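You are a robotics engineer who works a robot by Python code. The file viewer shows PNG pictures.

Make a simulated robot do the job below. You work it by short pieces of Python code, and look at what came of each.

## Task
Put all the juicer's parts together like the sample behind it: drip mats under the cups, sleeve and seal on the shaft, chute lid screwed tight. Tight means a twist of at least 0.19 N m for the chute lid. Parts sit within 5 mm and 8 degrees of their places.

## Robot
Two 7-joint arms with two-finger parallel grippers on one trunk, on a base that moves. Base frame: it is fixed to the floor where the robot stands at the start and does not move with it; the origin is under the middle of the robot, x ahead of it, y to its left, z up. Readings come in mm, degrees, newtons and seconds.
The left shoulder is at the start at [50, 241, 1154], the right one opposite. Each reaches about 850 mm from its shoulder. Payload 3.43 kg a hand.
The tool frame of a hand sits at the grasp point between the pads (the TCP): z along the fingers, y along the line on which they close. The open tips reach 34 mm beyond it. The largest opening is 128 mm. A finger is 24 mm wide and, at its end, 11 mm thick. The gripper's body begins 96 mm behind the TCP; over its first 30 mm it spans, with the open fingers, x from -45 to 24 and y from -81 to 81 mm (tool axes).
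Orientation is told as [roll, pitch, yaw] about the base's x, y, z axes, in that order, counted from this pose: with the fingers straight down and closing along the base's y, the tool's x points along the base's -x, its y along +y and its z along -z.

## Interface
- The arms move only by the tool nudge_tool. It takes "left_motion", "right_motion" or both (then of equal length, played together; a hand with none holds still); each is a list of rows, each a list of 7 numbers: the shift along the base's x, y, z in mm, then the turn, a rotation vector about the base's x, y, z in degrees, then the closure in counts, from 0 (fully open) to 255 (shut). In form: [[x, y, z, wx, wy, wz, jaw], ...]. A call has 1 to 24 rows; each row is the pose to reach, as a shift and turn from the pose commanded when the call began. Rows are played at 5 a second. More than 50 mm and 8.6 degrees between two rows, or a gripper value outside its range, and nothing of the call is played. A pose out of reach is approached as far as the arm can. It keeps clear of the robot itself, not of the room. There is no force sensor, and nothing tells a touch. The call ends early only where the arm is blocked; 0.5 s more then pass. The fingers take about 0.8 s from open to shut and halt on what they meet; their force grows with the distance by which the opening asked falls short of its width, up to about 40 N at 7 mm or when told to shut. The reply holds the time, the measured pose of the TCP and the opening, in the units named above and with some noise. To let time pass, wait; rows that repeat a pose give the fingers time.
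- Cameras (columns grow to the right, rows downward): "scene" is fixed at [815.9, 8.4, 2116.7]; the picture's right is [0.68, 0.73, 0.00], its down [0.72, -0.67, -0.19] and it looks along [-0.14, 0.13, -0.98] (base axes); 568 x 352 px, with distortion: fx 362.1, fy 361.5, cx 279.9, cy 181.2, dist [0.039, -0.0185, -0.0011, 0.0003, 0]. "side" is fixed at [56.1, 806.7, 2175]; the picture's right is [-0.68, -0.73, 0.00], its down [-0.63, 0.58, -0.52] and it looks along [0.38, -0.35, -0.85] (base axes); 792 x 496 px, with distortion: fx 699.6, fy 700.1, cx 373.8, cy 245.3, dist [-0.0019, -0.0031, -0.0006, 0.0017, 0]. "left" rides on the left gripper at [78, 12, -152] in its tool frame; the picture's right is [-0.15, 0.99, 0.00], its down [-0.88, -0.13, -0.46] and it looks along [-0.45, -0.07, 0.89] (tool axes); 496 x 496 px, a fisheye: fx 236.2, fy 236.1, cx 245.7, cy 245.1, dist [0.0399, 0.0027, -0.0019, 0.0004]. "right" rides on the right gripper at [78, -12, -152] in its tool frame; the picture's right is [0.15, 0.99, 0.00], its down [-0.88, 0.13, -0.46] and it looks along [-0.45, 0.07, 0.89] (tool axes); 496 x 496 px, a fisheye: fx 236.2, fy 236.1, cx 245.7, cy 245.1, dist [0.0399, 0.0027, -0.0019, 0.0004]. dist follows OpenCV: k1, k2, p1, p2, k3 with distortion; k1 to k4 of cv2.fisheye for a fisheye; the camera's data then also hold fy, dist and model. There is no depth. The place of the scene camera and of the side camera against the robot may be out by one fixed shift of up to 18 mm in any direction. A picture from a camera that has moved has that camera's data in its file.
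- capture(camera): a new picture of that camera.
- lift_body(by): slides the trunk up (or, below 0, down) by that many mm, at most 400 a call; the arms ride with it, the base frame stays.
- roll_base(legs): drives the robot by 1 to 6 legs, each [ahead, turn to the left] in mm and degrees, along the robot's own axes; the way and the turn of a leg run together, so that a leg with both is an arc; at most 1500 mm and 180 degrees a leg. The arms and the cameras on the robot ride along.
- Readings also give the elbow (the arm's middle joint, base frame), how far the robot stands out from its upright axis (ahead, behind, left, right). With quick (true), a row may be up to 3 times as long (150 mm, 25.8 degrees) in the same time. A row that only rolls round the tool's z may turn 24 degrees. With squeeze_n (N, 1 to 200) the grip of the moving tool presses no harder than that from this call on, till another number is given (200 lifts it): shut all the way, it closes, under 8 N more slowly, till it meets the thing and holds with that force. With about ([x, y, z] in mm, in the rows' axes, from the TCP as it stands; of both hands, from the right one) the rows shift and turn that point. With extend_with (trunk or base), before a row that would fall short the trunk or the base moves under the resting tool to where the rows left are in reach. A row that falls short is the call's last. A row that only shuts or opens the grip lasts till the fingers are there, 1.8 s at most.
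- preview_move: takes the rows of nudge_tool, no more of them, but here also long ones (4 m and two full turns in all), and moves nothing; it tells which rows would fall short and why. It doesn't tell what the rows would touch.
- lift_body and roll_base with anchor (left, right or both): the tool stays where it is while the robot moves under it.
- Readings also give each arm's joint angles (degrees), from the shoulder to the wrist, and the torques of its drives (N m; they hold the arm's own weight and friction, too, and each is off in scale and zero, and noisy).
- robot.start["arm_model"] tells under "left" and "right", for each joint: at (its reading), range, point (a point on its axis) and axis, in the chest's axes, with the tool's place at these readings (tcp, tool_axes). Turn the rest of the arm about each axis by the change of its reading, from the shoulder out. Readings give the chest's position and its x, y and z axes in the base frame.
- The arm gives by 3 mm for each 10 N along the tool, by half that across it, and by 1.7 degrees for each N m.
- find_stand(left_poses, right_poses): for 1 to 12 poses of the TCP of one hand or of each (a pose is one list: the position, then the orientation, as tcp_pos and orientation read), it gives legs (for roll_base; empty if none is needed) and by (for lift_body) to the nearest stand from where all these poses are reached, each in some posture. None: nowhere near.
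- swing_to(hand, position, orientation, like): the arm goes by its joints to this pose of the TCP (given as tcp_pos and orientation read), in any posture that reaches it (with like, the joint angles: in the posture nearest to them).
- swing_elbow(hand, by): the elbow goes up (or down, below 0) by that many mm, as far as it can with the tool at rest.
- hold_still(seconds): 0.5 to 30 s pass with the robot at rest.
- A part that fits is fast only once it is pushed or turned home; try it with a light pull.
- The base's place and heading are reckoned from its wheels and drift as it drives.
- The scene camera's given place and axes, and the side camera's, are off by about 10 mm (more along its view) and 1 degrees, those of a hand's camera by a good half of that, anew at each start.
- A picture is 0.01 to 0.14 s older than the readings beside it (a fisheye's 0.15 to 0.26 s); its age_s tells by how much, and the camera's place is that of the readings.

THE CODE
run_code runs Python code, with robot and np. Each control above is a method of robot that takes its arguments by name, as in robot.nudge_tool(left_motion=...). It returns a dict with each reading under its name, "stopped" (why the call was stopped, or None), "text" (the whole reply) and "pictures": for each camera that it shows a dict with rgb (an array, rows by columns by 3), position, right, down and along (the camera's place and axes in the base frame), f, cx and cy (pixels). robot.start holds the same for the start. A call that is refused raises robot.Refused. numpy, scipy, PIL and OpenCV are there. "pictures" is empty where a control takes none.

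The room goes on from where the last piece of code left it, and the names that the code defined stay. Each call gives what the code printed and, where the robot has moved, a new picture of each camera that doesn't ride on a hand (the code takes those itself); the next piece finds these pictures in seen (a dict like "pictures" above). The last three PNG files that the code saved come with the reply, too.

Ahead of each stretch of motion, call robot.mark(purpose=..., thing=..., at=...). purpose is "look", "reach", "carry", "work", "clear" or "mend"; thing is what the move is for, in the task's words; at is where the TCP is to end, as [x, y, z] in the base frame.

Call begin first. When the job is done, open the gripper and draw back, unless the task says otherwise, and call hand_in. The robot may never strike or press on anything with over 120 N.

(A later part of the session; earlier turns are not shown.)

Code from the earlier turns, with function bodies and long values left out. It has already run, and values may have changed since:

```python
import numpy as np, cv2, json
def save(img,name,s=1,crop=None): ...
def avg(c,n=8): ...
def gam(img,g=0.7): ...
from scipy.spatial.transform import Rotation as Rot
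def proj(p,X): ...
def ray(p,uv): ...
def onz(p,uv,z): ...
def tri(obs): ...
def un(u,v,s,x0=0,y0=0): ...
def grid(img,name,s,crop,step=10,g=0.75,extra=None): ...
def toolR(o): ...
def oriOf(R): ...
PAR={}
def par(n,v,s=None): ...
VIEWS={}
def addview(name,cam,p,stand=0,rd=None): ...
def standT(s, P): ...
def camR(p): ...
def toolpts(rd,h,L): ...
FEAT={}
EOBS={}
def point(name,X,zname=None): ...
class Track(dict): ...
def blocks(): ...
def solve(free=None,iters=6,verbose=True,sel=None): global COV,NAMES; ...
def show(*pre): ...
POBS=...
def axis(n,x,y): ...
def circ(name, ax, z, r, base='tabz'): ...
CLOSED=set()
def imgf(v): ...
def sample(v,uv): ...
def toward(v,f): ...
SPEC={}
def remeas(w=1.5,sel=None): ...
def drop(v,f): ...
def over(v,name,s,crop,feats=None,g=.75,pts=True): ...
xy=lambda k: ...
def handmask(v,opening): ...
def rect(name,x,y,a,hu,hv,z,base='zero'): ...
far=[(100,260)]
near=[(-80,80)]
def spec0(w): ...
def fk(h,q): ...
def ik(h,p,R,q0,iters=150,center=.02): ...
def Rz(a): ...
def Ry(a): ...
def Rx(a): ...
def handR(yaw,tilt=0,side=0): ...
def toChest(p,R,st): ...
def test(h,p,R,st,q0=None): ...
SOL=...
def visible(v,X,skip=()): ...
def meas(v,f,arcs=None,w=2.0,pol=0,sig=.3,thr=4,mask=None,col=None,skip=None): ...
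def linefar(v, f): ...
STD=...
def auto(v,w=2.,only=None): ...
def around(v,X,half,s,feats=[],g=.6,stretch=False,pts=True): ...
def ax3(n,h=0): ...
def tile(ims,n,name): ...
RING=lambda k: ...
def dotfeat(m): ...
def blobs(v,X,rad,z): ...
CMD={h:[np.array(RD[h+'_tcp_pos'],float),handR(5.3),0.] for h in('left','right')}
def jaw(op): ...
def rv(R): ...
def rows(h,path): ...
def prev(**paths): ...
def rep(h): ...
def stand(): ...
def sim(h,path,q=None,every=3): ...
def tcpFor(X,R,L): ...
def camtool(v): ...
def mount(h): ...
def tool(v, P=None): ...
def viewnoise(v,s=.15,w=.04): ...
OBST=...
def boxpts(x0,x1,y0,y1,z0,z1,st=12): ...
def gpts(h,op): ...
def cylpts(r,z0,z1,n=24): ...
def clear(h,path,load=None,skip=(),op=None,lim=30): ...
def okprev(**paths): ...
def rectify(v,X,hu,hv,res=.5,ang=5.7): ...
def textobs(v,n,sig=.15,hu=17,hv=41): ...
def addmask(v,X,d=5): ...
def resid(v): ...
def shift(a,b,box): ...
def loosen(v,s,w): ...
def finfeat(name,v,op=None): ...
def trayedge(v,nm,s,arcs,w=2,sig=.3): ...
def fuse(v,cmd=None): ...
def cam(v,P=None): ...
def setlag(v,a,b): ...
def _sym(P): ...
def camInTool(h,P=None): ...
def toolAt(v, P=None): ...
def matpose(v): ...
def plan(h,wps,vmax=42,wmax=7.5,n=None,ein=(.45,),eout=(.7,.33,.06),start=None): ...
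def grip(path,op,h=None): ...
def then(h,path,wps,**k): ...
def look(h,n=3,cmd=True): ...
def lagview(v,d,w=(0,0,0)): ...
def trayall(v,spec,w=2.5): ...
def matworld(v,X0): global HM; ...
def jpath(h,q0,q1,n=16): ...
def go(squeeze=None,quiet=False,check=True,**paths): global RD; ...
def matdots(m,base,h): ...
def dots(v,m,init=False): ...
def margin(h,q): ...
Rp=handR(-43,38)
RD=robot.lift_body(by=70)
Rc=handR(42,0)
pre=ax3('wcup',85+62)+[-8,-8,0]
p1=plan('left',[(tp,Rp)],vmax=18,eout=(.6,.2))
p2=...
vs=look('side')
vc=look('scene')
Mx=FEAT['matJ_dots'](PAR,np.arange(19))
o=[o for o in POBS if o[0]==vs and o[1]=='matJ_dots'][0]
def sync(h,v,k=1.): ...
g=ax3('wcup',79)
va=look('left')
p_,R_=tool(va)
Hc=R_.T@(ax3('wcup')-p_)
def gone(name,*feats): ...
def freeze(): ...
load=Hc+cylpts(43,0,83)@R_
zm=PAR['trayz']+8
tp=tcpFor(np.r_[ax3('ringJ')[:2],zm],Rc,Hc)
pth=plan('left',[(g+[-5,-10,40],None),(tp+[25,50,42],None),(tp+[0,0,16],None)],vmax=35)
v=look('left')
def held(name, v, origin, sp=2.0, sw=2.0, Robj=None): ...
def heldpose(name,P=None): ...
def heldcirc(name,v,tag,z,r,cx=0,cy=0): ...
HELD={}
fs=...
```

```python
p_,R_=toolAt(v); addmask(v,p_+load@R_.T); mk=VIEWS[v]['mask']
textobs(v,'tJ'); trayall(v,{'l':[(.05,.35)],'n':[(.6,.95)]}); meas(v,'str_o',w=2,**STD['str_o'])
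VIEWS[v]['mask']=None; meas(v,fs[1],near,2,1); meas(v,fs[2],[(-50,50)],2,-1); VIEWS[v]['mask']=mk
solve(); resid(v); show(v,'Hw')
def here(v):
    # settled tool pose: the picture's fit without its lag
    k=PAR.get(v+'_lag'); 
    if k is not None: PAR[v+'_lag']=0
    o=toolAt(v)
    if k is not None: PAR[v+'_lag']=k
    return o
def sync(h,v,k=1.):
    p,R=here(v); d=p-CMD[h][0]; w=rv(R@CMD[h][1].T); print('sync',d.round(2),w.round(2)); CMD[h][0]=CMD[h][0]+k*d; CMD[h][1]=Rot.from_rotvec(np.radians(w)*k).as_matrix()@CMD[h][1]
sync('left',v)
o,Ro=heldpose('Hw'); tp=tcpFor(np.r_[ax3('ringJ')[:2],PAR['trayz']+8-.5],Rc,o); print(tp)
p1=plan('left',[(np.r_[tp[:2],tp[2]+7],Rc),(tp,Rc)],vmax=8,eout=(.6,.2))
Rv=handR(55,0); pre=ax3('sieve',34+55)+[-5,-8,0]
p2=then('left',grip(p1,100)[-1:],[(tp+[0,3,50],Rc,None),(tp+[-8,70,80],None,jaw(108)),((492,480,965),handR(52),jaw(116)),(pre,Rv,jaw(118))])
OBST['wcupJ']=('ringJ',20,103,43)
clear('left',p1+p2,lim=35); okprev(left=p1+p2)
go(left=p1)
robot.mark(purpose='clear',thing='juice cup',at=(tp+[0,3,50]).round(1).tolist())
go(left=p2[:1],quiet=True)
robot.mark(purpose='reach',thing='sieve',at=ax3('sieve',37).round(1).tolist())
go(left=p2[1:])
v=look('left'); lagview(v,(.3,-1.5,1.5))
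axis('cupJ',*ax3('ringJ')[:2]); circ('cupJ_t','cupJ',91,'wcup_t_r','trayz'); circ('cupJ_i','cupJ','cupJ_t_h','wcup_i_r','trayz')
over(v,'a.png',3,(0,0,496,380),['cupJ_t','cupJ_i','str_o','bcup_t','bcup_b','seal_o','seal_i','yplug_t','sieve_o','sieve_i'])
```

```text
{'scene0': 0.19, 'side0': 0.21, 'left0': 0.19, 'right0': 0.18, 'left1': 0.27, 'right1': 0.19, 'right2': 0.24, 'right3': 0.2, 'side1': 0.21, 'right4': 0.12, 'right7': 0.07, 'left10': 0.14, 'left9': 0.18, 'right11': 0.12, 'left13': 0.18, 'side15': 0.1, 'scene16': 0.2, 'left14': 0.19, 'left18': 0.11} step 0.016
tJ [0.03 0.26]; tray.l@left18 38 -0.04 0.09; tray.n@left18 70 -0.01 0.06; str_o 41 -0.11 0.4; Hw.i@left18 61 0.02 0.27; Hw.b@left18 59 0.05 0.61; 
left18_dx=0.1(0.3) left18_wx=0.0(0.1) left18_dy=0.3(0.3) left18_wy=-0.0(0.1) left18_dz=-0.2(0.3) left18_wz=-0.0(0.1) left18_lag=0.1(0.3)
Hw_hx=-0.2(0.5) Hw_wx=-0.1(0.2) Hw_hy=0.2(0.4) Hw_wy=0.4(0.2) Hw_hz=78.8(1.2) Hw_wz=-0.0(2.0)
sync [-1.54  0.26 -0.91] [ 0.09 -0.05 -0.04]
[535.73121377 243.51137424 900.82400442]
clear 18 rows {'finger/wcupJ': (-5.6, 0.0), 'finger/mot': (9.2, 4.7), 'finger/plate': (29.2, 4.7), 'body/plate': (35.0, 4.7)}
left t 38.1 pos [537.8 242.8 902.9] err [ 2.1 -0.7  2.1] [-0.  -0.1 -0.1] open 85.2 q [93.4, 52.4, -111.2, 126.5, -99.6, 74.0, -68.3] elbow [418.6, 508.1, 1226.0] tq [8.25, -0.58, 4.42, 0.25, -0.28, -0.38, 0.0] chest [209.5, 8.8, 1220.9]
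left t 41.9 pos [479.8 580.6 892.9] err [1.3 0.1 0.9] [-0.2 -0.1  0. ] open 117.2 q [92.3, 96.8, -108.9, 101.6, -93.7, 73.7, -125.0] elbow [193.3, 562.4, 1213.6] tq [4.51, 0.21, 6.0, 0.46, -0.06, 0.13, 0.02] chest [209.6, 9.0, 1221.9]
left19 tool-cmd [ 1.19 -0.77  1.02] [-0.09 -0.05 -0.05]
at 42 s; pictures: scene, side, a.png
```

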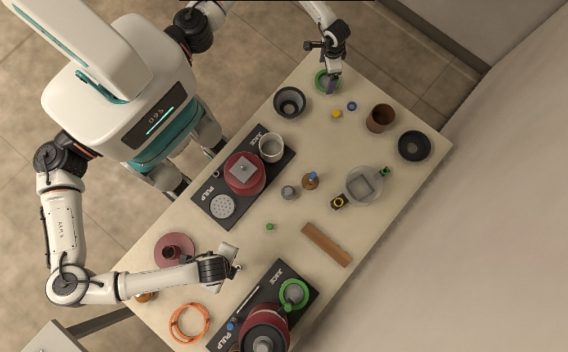

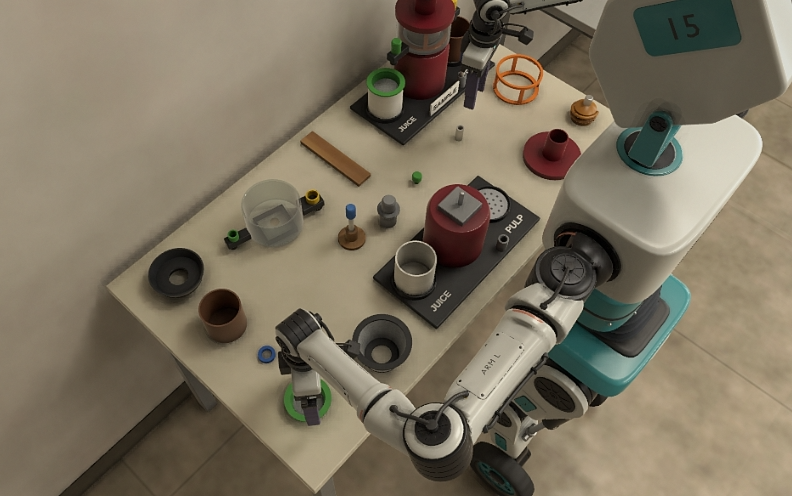

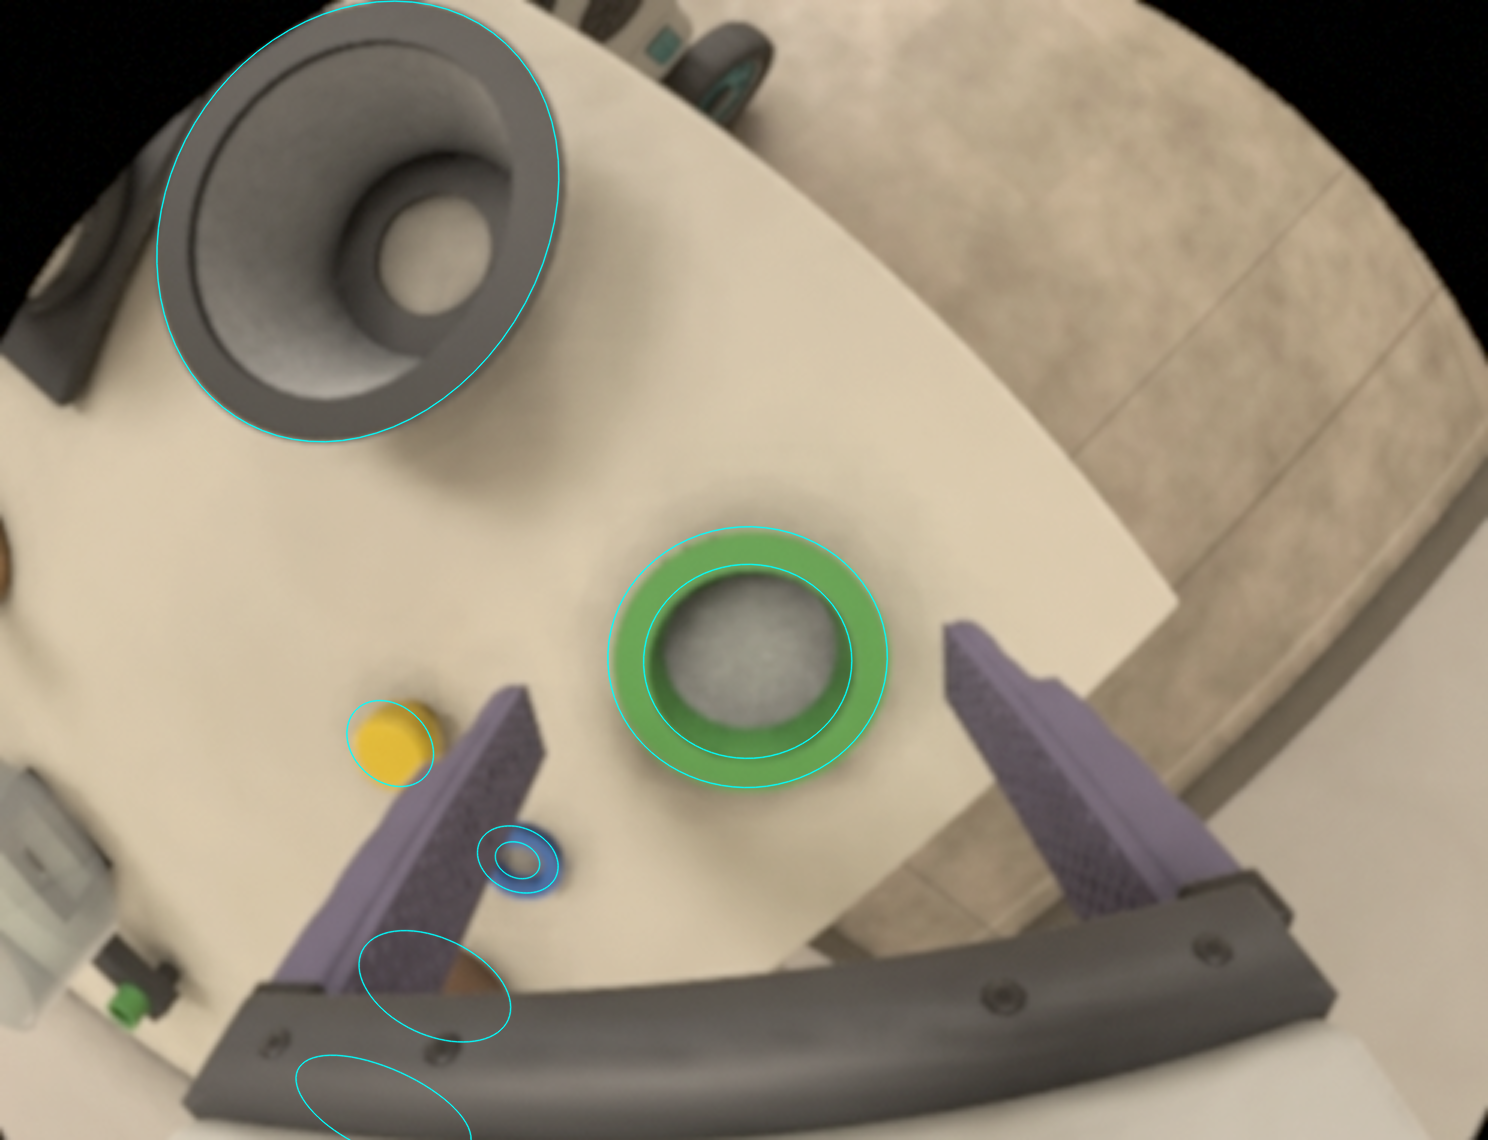

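```python
vs=look('side'); vc=look('scene')
for vv in(vs,vc): meas(vv,'cupJ_t',[(110,250)],2,-1); meas(vv,'cupJ_i',[(-70,70)],2,1)
PAR['Sw_x'],PAR['Sw_y']=943,-47
circ('Sw_o','Sw',95,'sieve_o_r','trayz');circ('Sw_i','Sw','Sw_o_h','sieve_i_r','trayz')
GREEN=(1,0,0)
for vv in(vs,vc): meas(vv,'Sw_i',far,3,1)
meas(vs,'Sw_o',far,3,col=(-.3,-1,.5)); meas('right2','Sw_i',far,5,1)
for f in('str_o','str_i'): meas(v,f,w=3,**STD[f])
meas(v,'sieve_o',None,3,col=GREEN); meas(v,'sieve_i',far,3,1); meas(v,'str_hole',near,3,-1)
solve();remeas(1.5);solve(); resid(v); show(v,'cupJ','ringJ_x','ringJ_y','wcup_t_h','sieve','Sw','tabz')
tile([around(vs,ax3('ringJ',60),36,8,['cupJ_t']),around(vs,ax3('Sw',60),36,8,['Sw_o','Sw_i']),around(vc,ax3('ringJ',60),24,12,['cupJ_t']),around(v,ax3('sieve',10),58,5,['sieve_o','sieve_i'])],2,'a.png')
```

```text
{'scene0': 0.19, 'side0': 0.22, 'left0': 0.2, 'right0': 0.18, 'left1': 0.28, 'right1': 0.18, 'right2': 0.24, 'right3': 0.2, 'side1': 0.21, 'right4': 0.11, 'right7': 0.07, 'left10': 0.14, 'left9': 0.18, 'right11': 0.13, 'left13': 0.18, 'side15': 0.11, 'scene16': 0.2, 'left14': 0.16, 'left18': 0.12, 'side20': 0.1, 'scene21': 0.14, 'left19': 0.23} step 0.014
{'scene0': 0.19, 'side0': 0.21, 'left0': 0.2, 'right0': 0.19, 'left1': 0.29, 'right1': 0.18, 'right2': 0.23, 'right3': 0.2, 'side1': 0.21, 'right4': 0.11, 'right7': 0.07, 'left10': 0.14, 'left9': 0.19, 'right11': 0.13, 'left13': 0.18, 'side15': 0.11, 'scene16': 0.2, 'left14': 0.17, 'left18': 0.08, 'side20': 0.1, 'scene21': 0.16, 'left19': 0.2} step 0.014
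str_o 15 -0.4 0.28; str_i 18 0.34 0.15; sieve_o 70 0.06 0.29; sieve_i 70 -0.08 0.2; str_hole 46 0.08 0.16; 
left19_dx=0.1(0.3) left19_wx=-0.1(0.1) left19_dy=-0.5(0.3) left19_wy=0.0(0.1) left19_dz=-0.4(0.3) left19_wz=0.0(0.0) left19_lag=0.4(0.2)
cupJ_x=537.2(0.4) cupJ_y=243.9(0.4) cupJ_t_h=92.9(0.7)
ringJ_x=535.5(0.3)
ringJ_y=243.9(0.4)
wcup_t_h=83.1(0.5)
sieve_x=483.3(0.4) sieve_y=589.0(0.5) sieve_o_h=18.3(0.4) sieve_o_r=47.5(0.1) sieve_i_r=35.2(0.1)
Sw_x=944.2(0.6) Sw_y=-47.6(0.5) Sw_o_h=97.3(0.4)
tabz=802.5(0.7)
at 42 s; pictures: a.png
```

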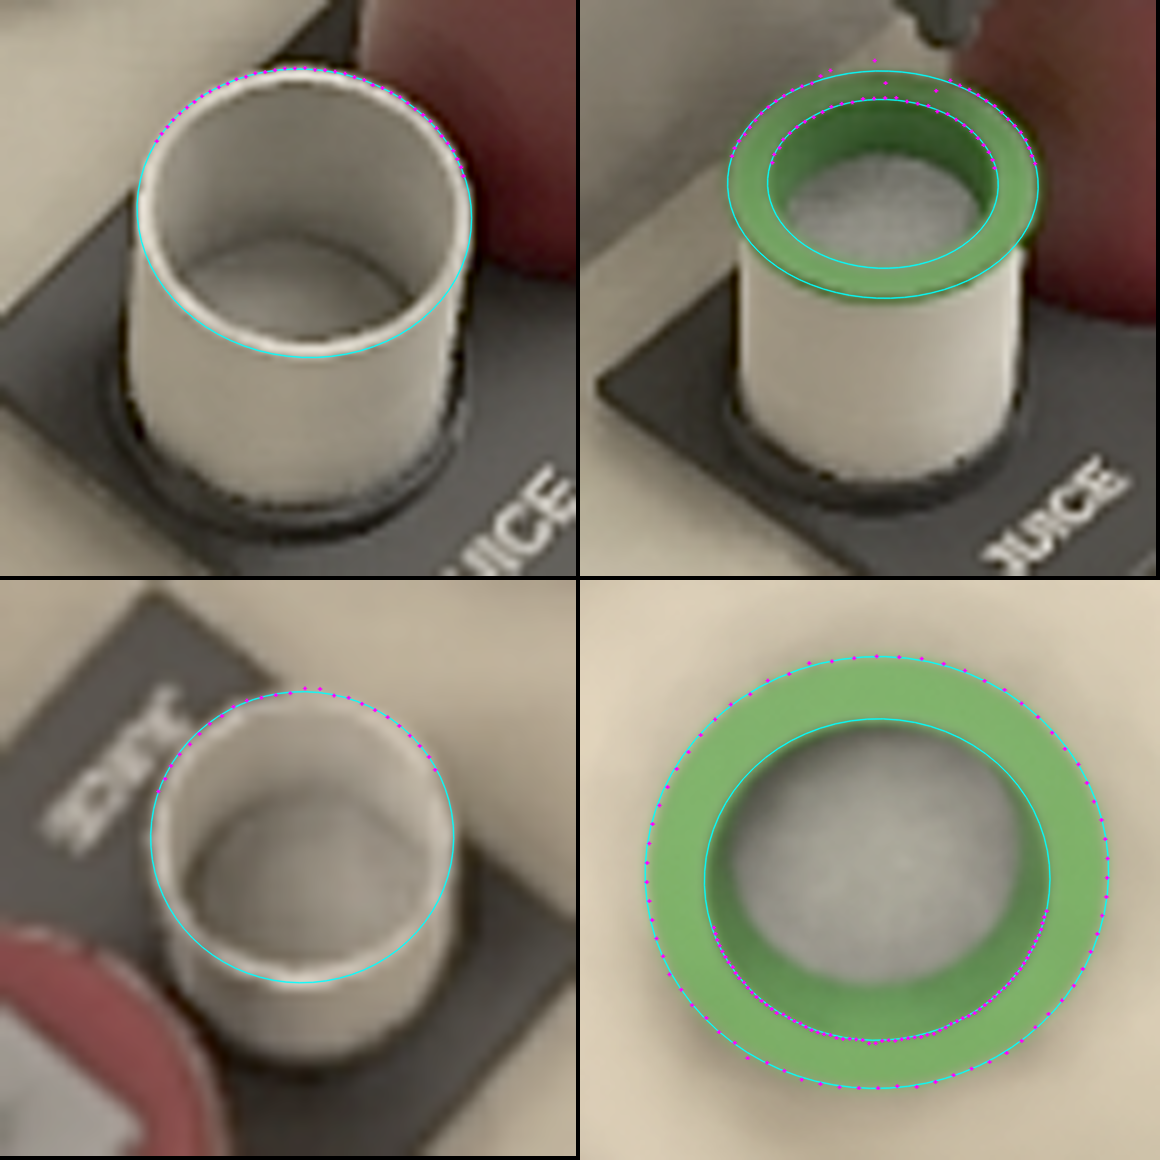

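```python
CMD['left'][0]=CMD['left'][0]+[1.2,-1.0,.45]; print(rv(here(v)[1]@CMD['left'][1].T))
g=ax3('sieve',38)
go(left=grip(plan('left',[(g,Rv,jaw(114))],vmax=26,eout=(.6,.2)),87))
va=look('left'); p_,R_=tool(va); Hs=R_.T@(ax3('sieve')-p_); Hs[1]=0; print(Hs)
freeze(); gone('sieve','sieve_o','sieve_i'); SOL['cupJ']=('cupJ',20,104,43)
load=Hs+np.vstack([cylpts(38,0,13),cylpts(47.5,13,18)])@R_
ztop=PAR['trayz']+92.3; tp=tcpFor(np.r_[ax3('cupJ')[:2],ztop-13],Rv,Hs)
pth=plan('left',[(g+[2,-8,55],None),((500,450,955),None),(tp+[-8,60,42],None),(tp+[0,0,24],None)],vmax=40)
clear('left',pth+[(tp,Rv,jaw(108))],load,op=95,lim=35)
robot.mark(purpose='carry',thing='sieve',at=tp.round(1).tolist())
go(left=pth); v=look('left'); lagview(v,(0,1,1))
held('Hs',v,Hs,Robj=R_.T)
fs=[heldcirc('Hs',v,'o','sieve_o_h','sieve_o_r'),heldcirc('Hs',v,'i','sieve_o_h','sieve_i_r')]
over(v,'a.png',4,(100,60,440,350),fs+['cupJ_t','cupJ_i','ringJ_lip'],g=.7)
```

```text
[-0.15978659 -0.01949335 -0.01803977]
left t 43.9 pos [484.3 590.4 840.6] err [1.  1.4 0.1] [-0.1 -0.   0. ] open 92.7 q [86.6, 91.7, -113.5, 94.8, -92.2, 63.2, -126.7] elbow [216.6, 563.4, 1215.4] tq [4.94, 0.32, 5.64, -0.41, 0.07, 0.03, -0.06] chest [209.6, 9.0, 1221.9]
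left22 tool-cmd [0.85 0.71 0.56] [-0.08 -0.   -0.03]
[ 1.0269082   0.         38.56217857]
clear 14 rows {'load/wcupJ': (-6.8, 13.7), 'finger/wcupJ': (3.1, 13.7), 'load/table': (5.3, 0.0), 'finger/table': (9.9, 0.0), 'load/mot': (19.6, 13.7), 'finger/mot': (27.1, 13.7), 'load/str': (30.5, 3.7)}
left t 47.0 pos [536.4 246.2 955.2] err [-1.4  1.5 -0.7] [-0.2 -0.1  0. ] open 92.7 q [91.6, 55.5, -99.6, 128.2, -94.3, 82.9, -57.5] elbow [409.0, 510.1, 1227.5] tq [9.75, 0.36, 5.55, 0.24, -0.01, 0.01, 0.03] chest [209.8, 8.6, 1228.2]
left23 tool-cmd [-1.15  1.36 -0.92] [-0.12 -0.03 -0.04]
at 47 s; pictures: scene, side, a.png
```

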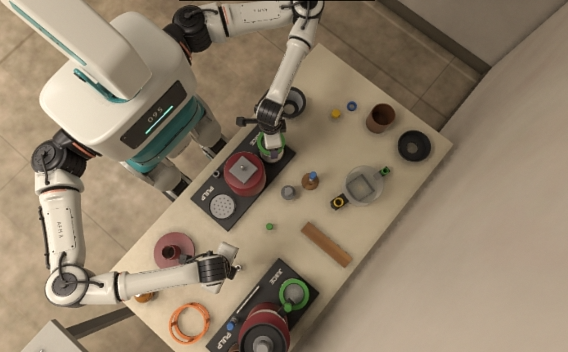

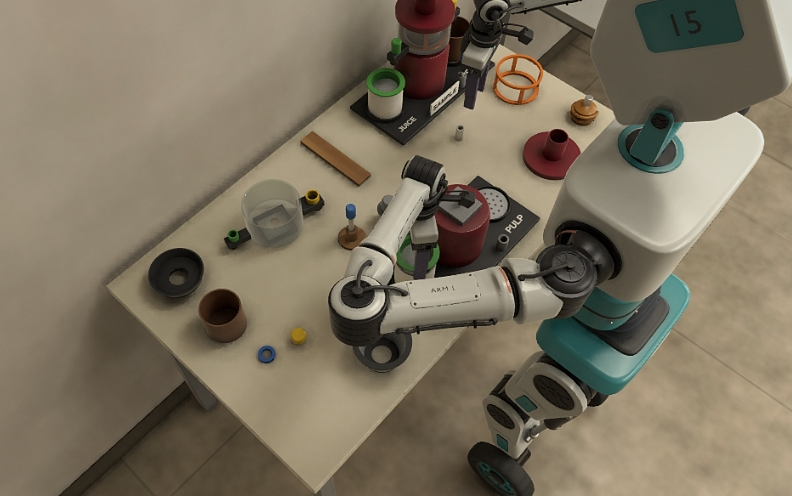

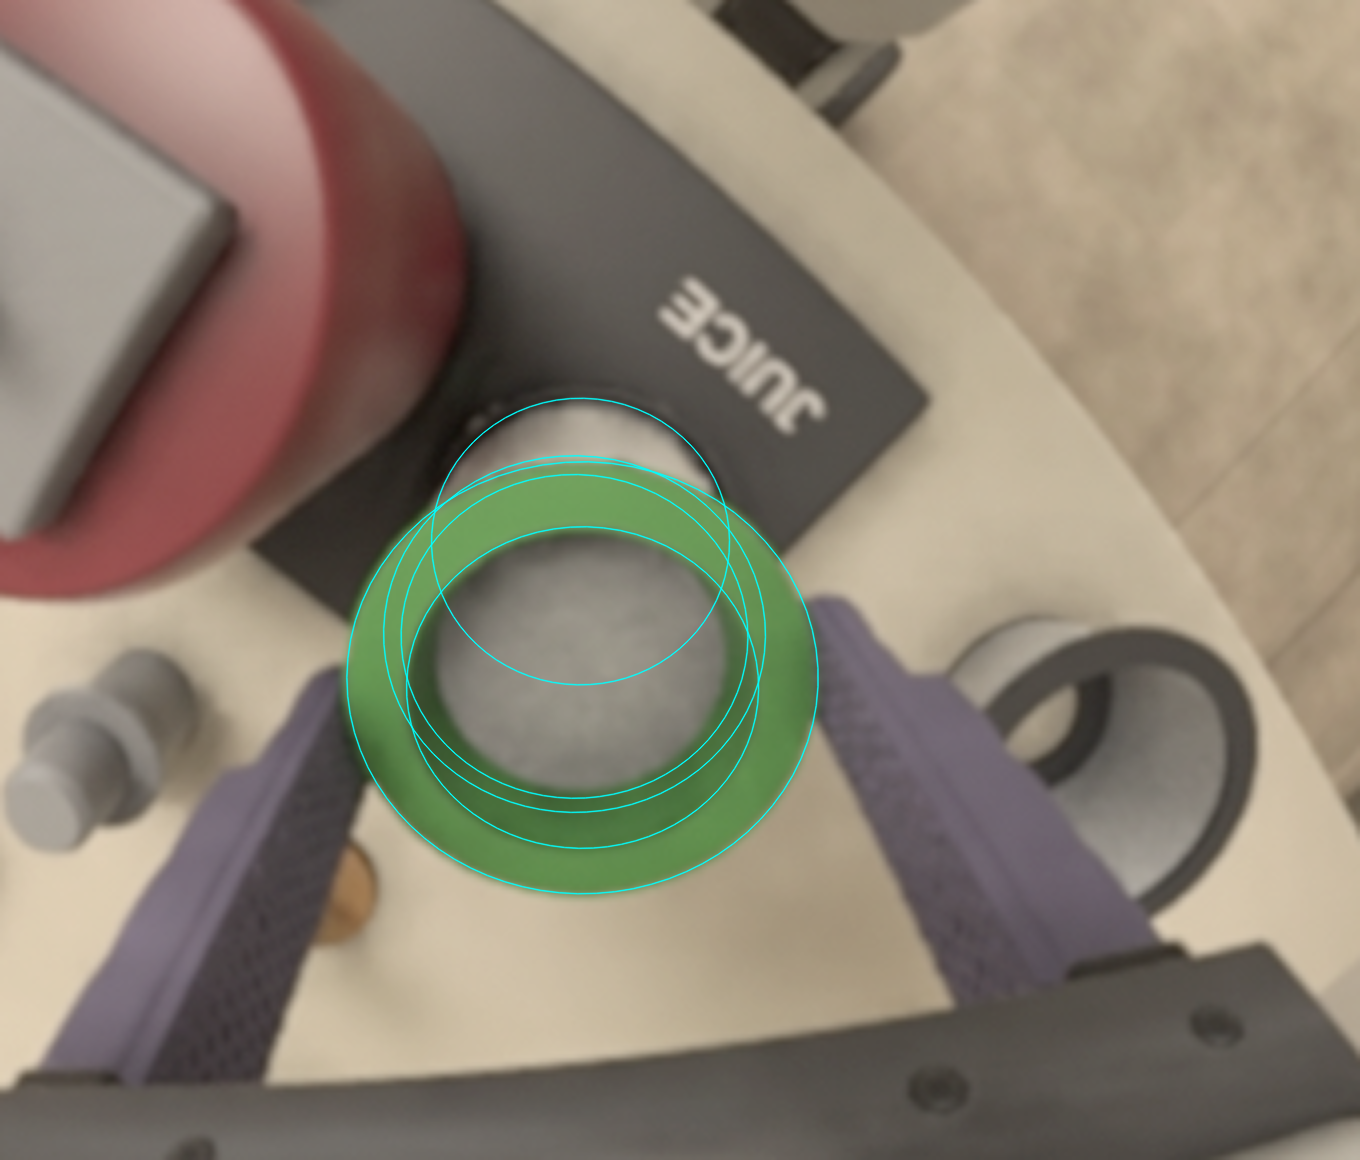

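```python
p_,R_=toolAt(v); addmask(v,p_+load@R_.T); mk=VIEWS[v]['mask']
textobs(v,'tJ'); trayall(v,{'l':[(.05,.35)],'n':[(.6,.95)]}); meas(v,'str_o',w=2,**STD['str_o'])
VIEWS[v]['mask']=None; meas(v,fs[0],[(-50,50),(130,230)],2,col=GREEN); meas(v,fs[1],far,2,1); VIEWS[v]['mask']=mk
solve(verbose=False); resid(v); show(v,'Hs','cupJ')
o,Ro=heldpose('Hs'); tp=tcpFor(np.r_[ax3('cupJ')[:2],PAR['trayz']+97.3-PAR['sieve_o_h']],Rv,o); print(tp,CMD['left'][0])
go(left=plan('left',[(tp+[0,0,16],Rv),(tp+[0,0,8],Rv)],vmax=7,eout=(.6,.2)))
e=RD['left_tcp_pos'][2]-CMD['left'][0][2]
if e<1.5:
    go(left=plan('left',[(tp+[0,0,-1],Rv)],vmax=7,ein=(),eout=(.4,)))
```

```text
tJ [0.15 0.34]; tray.l@left23 33 -0.0 0.05; tray.n@left23 70 -0.0 0.06; str_o 30 -0.06 0.12; Hs.o@left23 112 0.06 0.26; Hs.i@left23 70 -0.09 0.2; 
left23_dx=0.2(0.3) left23_wx=-0.0(0.1) left23_dy=0.1(0.3) left23_wy=-0.0(0.0) left23_dz=-0.3(0.3) left23_wz=-0.0(0.1) left23_lag=0.1(0.2)
Hs_hx=1.2(0.6) Hs_wx=-0.0(0.7) Hs_hy=-0.3(0.3) Hs_wy=-0.4(0.7) Hs_hz=37.5(0.9) Hs_wz=0.0(2.0)
cupJ_x=537.3(0.4) cupJ_y=243.8(0.4) cupJ_t_h=92.9(0.7)
[537.70087156 244.92738732 930.58334678] [537.83899203 244.72389474 955.90979564]
left t 48.1 pos [538.  245.8 939.3] err [0.3 0.9 0.7] [-0.2 -0.1  0. ] open 92.7 q [89.6, 55.1, -100.7, 127.9, -97.0, 81.4, -57.0] elbow [405.9, 514.2, 1223.6] tq [9.94, -0.3, 5.31, 0.64, 0.06, 0.02, -0.02] chest [209.8, 8.6, 1228.2]
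left t 48.7 pos [537.  243.5 930.9] err [-0.7 -1.4  1.3] [-0.1 -0.   0. ] open 92.7 q [88.4, 54.6, -101.3, 127.4, -98.4, 80.5, -56.8] elbow [412.2, 512.2, 1221.1] tq [9.64, -0.31, 5.11, 0.53, 0.04, 0.01, 0.0] chest [209.8, 8.6, 1228.2]
at 49 s; pictures: scene, side
```

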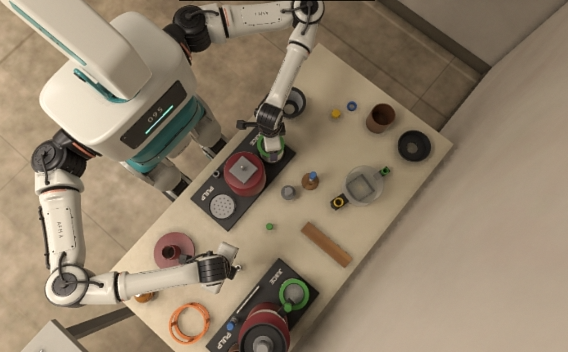

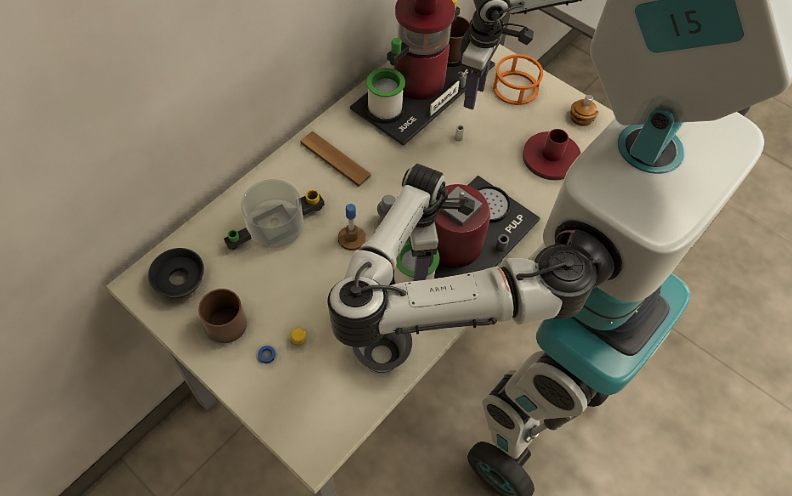

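```python
from scipy.spatial import cKDTree
def armpts(h,pose,elbow=None):
    p,R,j=pose; X=np.vstack([p+L@R.T for L in gpts(h,128*(1-j/255)).values()]); return X
def clear2(h,path,load=None,other=None):
    o='right' if h=='left' else 'left'; best=(1e9,0)
    for i,x in enumerate(path):
        po=CMD[o] if other is None else other[min(i,len(other)-1)]
        T=cKDTree(armpts(o,po)); X=armpts(h,x)
        if load is not None: X=np.vstack([X,x[0]+load@x[1].T])
        d=T.query(X)[0].min()
        if d<best[0]: best=(round(float(d)),i)
    print('hands apart',best)
OBST['wcupJ']=('cupJ',20,109,48)
Rb=handR(33,11); gb=ax3('bcup',77); pre=gb+[-18,-12,65]
tp=CMD['left'][0]
p2=then('left',grip([],108,'left'),[(tp+[3,8,35],None,None),((630,420,985),handR(45,5),jaw(112)),(pre,Rb,jaw(112))])
clear('left',p2+[(gb,Rb,jaw(108))],lim=35); okprev(left=p2+[(gb,Rb,jaw(108))]); sim('left',p2+[(gb,Rb,jaw(108))],every=20)
robot.mark(purpose='clear',thing='sieve',at=(tp+[3,8,35]).round(1).tolist())
go(left=p2[:1],quiet=True)
robot.mark(purpose='reach',thing='pulp cup',at=gb.round(1).tolist())
go(left=p2[1:])
v=look('left'); lagview(v,(-1,-1.5,1))
over(v,'a.png',3,(0,0,496,380),['cupJ_t','str_o','bcup_t','bcup_b','seal_o','seal_i','yplug_t','hop_t','bowl_t'])
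```

```text
clear 15 rows {'finger/wcupJ': (-1.3, 0.0), 'finger/bcup': (11.0, 14.7), 'finger/mot': (26.0, 0.7)}
0 [538. 245. 930.] [  88   55 -101  127  -99   81  -57] 0.0 elbow [ 409.  512. 1217.]
14 [731. 610. 879.] [  78   53  -94   47  -90   65 -157] 0.0 elbow [ 413.  506. 1186.]
left t 52.5 pos [712.5 599.8 944.9] err [-0.2  1.9  0.4] [-0.3  0.1  0.1] open 110.6 q [89.0, 60.6, -98.9, 60.9, -90.8, 71.5, -150.9] elbow [379.9, 528.3, 1223.6] tq [12.4, 0.62, 5.27, -0.49, -0.15, -0.22, -0.03] chest [209.8, 8.6, 1228.6]
left24 tool-cmd [0.5  1.39 0.  ] [-0.16  0.01  0.05]
at 53 s; pictures: scene, side, a.png
```

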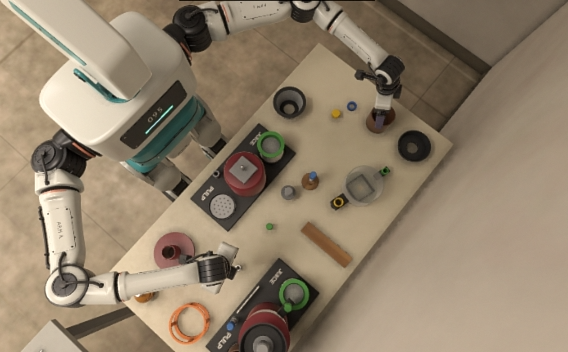

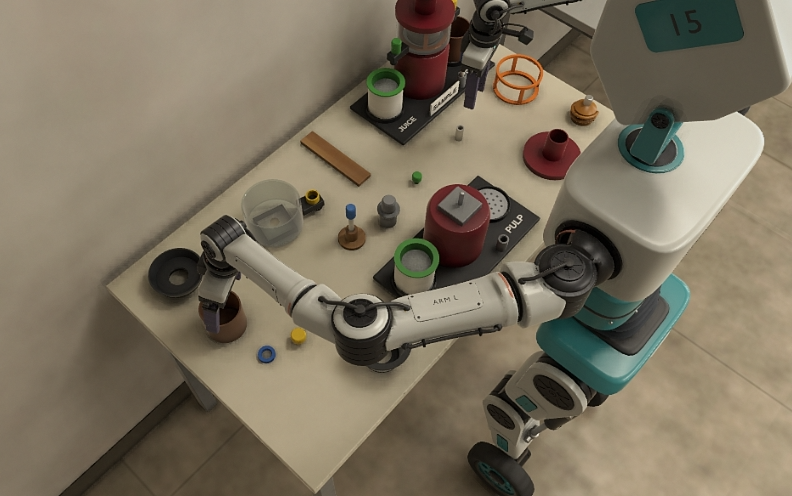

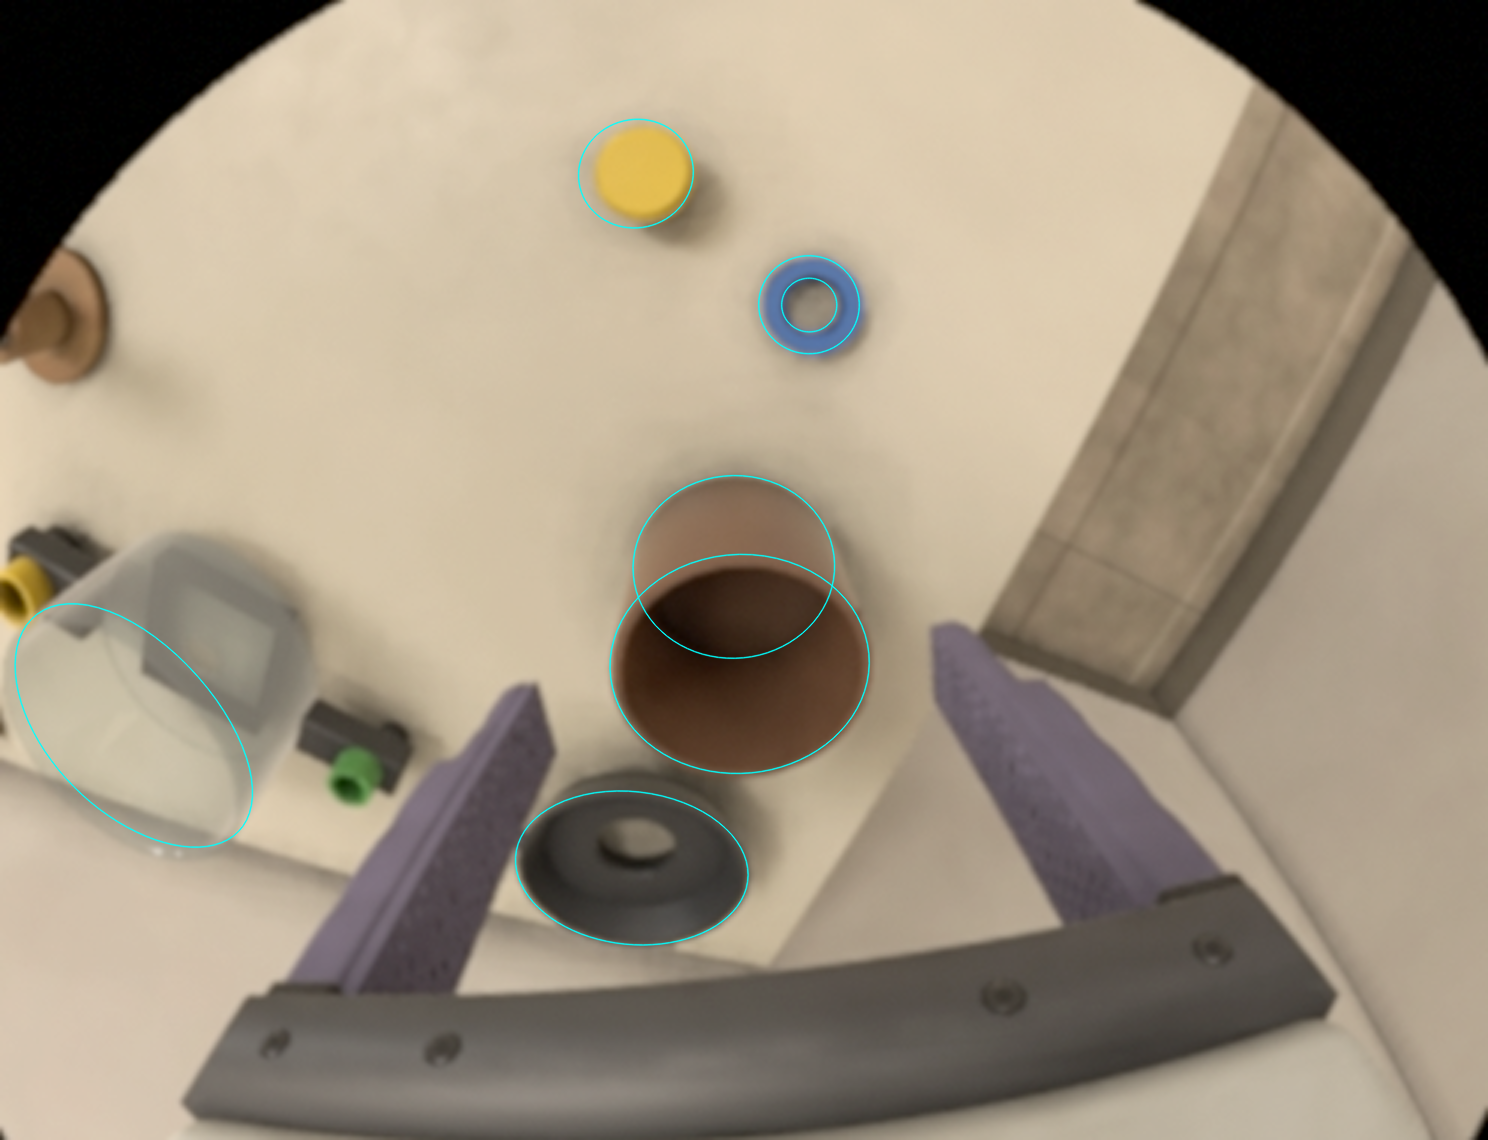

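```python
vs=look('side'); vc=look('scene'); v24=v
axis('svJ',*ax3('cupJ')[:2]); circ('svJ_o','svJ',97,'sieve_o_r','trayz');circ('svJ_i','svJ','svJ_o_h','sieve_i_r','trayz')
for vv in(vs,vc): meas(vv,'svJ_i',far,2.5,1)
meas(vs,'svJ_o',[(-70,70)],2,1)
circ('bcup_i','bcup','bcup_t_h',39.5)
for k in list(EOBS):
    if k[1]=='yplug_t': drop(*k)
POBS[:]=[o for o in POBS if o[1] not in('p_yplug','p_gplug','p_brush','p_pusher','p_auger')]
meas(v,'bcup_t',far,2,1);meas(v,'bcup_b',[(-60,60)],2,1);meas(v,'bcup_i',[(-70,70)],2,1);meas(v,'hop_t',[(100,260)],2,1)
meas(v,'seal_o',None,2.5,col=(1,0,0));meas(v,'seal_i',None,2.5,col=(-1,0,0))
solve();remeas(1.5);solve(); resid(v); show(v,'svJ','bcup','seal','hop')
gb=ax3('bcup',77); Hb=Rb.T@(ax3('bcup')-gb); load=Hb+cylpts(43,0,83)@Rb
Rp=handR(-38,11); tp=tcpFor(np.r_[ax3('ringP')[:2],PAR['trayz']+8],Rp,Hb)
keep=CMD['left']; CMD['left']=[gb,Rb,jaw(77)]
pth=plan('left',[(gb+[-10,-15,50],None),((690,430,1005),handR(15,11)),((685,240,1040),handR(-12,11)),((668,70,1005),handR(-32,11)),((612,-15,945),Rp),(tp+[0,0,18],Rp)],vmax=44)
clear('left',pth+[(tp,Rp,jaw(100))],load,op=86,skip=('bcup',),lim=40); clear2('left',pth,load); sim('left',pth,q=[78,53,-94,47,-90,65,-157],every=4); CMD['left']=keep
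```

```text
{'scene0': 0.19, 'side0': 0.21, 'left0': 0.19, 'right0': 0.19, 'left1': 0.29, 'right1': 0.18, 'right2': 0.24, 'right3': 0.2, 'side1': 0.21, 'right4': 0.11, 'right7': 0.07, 'left10': 0.14, 'left9': 0.18, 'right11': 0.13, 'left13': 0.18, 'side15': 0.11, 'scene16': 0.2, 'left14': 0.18, 'left18': 0.08, 'left23': 0.09, 'side20': 0.1, 'scene21': 0.18, 'left19': 0.22, 'side25': 0.35, 'scene26': 0.16, 'left24': 0.25} step 0.008
{'scene0': 0.19, 'side0': 0.21, 'left0': 0.19, 'right0': 0.19, 'left1': 0.29, 'right1': 0.18, 'right2': 0.24, 'right3': 0.2, 'side1': 0.2, 'right4': 0.12, 'right7': 0.07, 'left10': 0.14, 'left9': 0.19, 'right11': 0.12, 'left13': 0.18, 'side15': 0.11, 'scene16': 0.2, 'left14': 0.18, 'left18': 0.08, 'left23': 0.06, 'side20': 0.1, 'scene21': 0.17, 'left19': 0.22, 'side25': 0.38, 'scene26': 0.17, 'left24': 0.21} step 0.006
bcup_t 59 0.04 0.62; bcup_b 60 -0.08 0.2; bcup_i 70 0.0 0.15; hop_t 69 0.04 0.18; seal_o 67 0.0 0.43; seal_i 41 0.04 0.32; 
left24_dx=0.1(0.3) left24_wx=-0.0(0.1) left24_dy=-0.4(0.3) left24_wy=-0.0(0.0) left24_dz=-0.2(0.3) left24_wz=0.0(0.1) left24_lag=0.4(0.2)
svJ_x=537.1(0.4) svJ_y=242.6(0.4) svJ_o_h=93.3(0.7)
bcup_x=730.7(0.4) bcup_y=610.1(0.5) bcup_t_h=80.5(0.6) bcup_t_r=42.8(0.3) bcup_b_r=42.9(0.2) bcup_i_r=39.4(0.2)
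seal_x=619.1(0.4) seal_y=589.3(0.5) seal_o_h=3.9(0.5) seal_o_r=18.1(0.1) seal_i_r=9.4(0.1)
hopper_x=887.0(0.6) hopper_y=622.5(0.6) hop_t_h=38.6(0.7) hop_t_r=59.4(0.4)
clear 22 rows {'load/ringP': (-5.5, 21.7), 'load/table': (6.1, 0.0), 'finger/mot': (9.5, 21.7), 'load/mot': (13.8, 14.0), 'load/brush': (24.5, 8.3), 'body/plate': (24.8, 21.7), 'finger/plate': (27.1, 21.7), 'load/plate': (33.8, 14.0), 'body/shaft': (34.4, 21.7), 'finger/ringP': (35.8, 21.7), 'body/mot': (36.2, 21.7)}
hands apart (53, 15)
0 [727. 607. 898.] [  80   55  -94   51  -92   67 -155] 0.0 elbow [ 404.  513. 1195.]
4 [695. 479. 991.] [  92   65  -94   88  -96   80 -140] 0.0 elbow [ 362.  538. 1233.]
8 [ 687.  314. 1033.] [  99   54  -95  103  -92   83 -137] 0.0 elbow [ 412.  509. 1258.]
12 [ 679.  145. 1027.] [  99   32  -96  103  -90   79 -138] 0.0 elbow [ 492.  426. 1270.]
16 [632.  -1. 962.] [  93   10  -99   99  -97   73 -132] 0.0 elbow [ 541.  318. 1241.]
20 [561. -25. 917.] [  88    6 -103  108 -106   73 -118] 0.0 elbow [ 545.  296. 1213.]
at 53 s; pictures: none, as the robot has not moved
```

```python
drop(vs,'svJ_o'); meas(vs,'svJ_o',[(120,240)],2,col=(-.3,-1,.5)); solve(verbose=False); show('svJ'); 
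tile([around(vs,ax3('ringJ',60),36,8,['svJ_o','svJ_i']),around(vc,ax3('ringJ',60),24,12,['svJ_o','svJ_i'])],2,'b.png')
go(left=grip(plan('left',[(gb,Rb,jaw(106))],vmax=30,eout=(.6,.2)),77))
va=look('left'); p_,R_=tool(va); Hb=R_.T@(ax3('bcup')-p_); Hb[1]=0; print(Hb)
freeze(); gone('bcup','bcup_t','bcup_b'); load=Hb+cylpts(43,0,83)@R_
Rp=handR(-45,11); tp=tcpFor(np.r_[ax3('ringP')[:2],PAR['trayz']+8],Rp,Hb)
pth=plan('left',[(gb+[-10,-15,50],None),((690,430,1005),handR(15,11)),((688,240,1045),handR(-15,11)),((678,75,1008),handR(-38,11)),((616,-20,948),Rp),(tp+[0,0,18],Rp)],vmax=44)
clear('left',pth+[(tp,Rp,jaw(100))],load,op=86,lim=30); clear2('left',pth,load)
robot.mark(purpose='carry',thing='pulp cup',at=tp.round(1).tolist())
go(left=pth); v=look('left'); lagview(v,(1.5,0,1))
held('Hb',v,Hb,Robj=R_.T)
fs=[heldcirc('Hb',v,'t','bcup_t_h','bcup_t_r'),heldcirc('Hb',v,'i','bcup_t_h','bcup_i_r'),heldcirc('Hb',v,'b',0,'bcup_b_r')]
over(v,'a.png',3,(0,0,496,380),fs+['ringP_lip','hold_o','plate_n','plate_r','lid_t'],g=.7)
```

```text
svJ_x=536.9(0.4) svJ_y=242.2(0.5) svJ_o_h=94.1(0.7)
left t 54.6 pos [731.  612.5 879.1] err [ 0.3  2.4 -0.5] [ 0.1 -0.1  0.1] open 85.2 q [80.0, 53.1, -98.0, 46.6, -87.6, 63.9, -157.5] elbow [412.4, 508.0, 1192.4] tq [12.99, 2.26, 4.4, -1.21, 0.04, -0.04, -0.08] chest [209.8, 8.6, 1228.6]
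left27 tool-cmd [ 0.25  1.25 -0.55] [ 0.04 -0.07  0.09]
[15.6153322   0.         74.83379586]
clear 22 rows {'load/ringP': (-5.6, 21.7), 'load/table': (6.7, 0.0), 'finger/mot': (17.0, 21.7), 'load/mot': (20.6, 14.0), 'load/brush': (27.7, 8.3), 'body/plate': (28.2, 21.7)}
hands apart (51, 15)
left t 59.1 pos [563.  -25.7 918. ] err [ 1.1 -0.   1.5] [-0.  -0.   0.2] open 85.2 q [86.8, 7.1, -102.2, 107.8, -106.0, 72.3, -126.2] elbow [543.7, 303.3, 1210.6] tq [11.87, -0.55, 6.71, 0.1, -0.02, -0.04, -0.09] chest [210.1, 8.4, 1231.5]
left28 tool-cmd [1.24 0.33 1.67] [-0.01 -0.01  0.12]
at 59 s; pictures: scene, side, b.png, a.png
```

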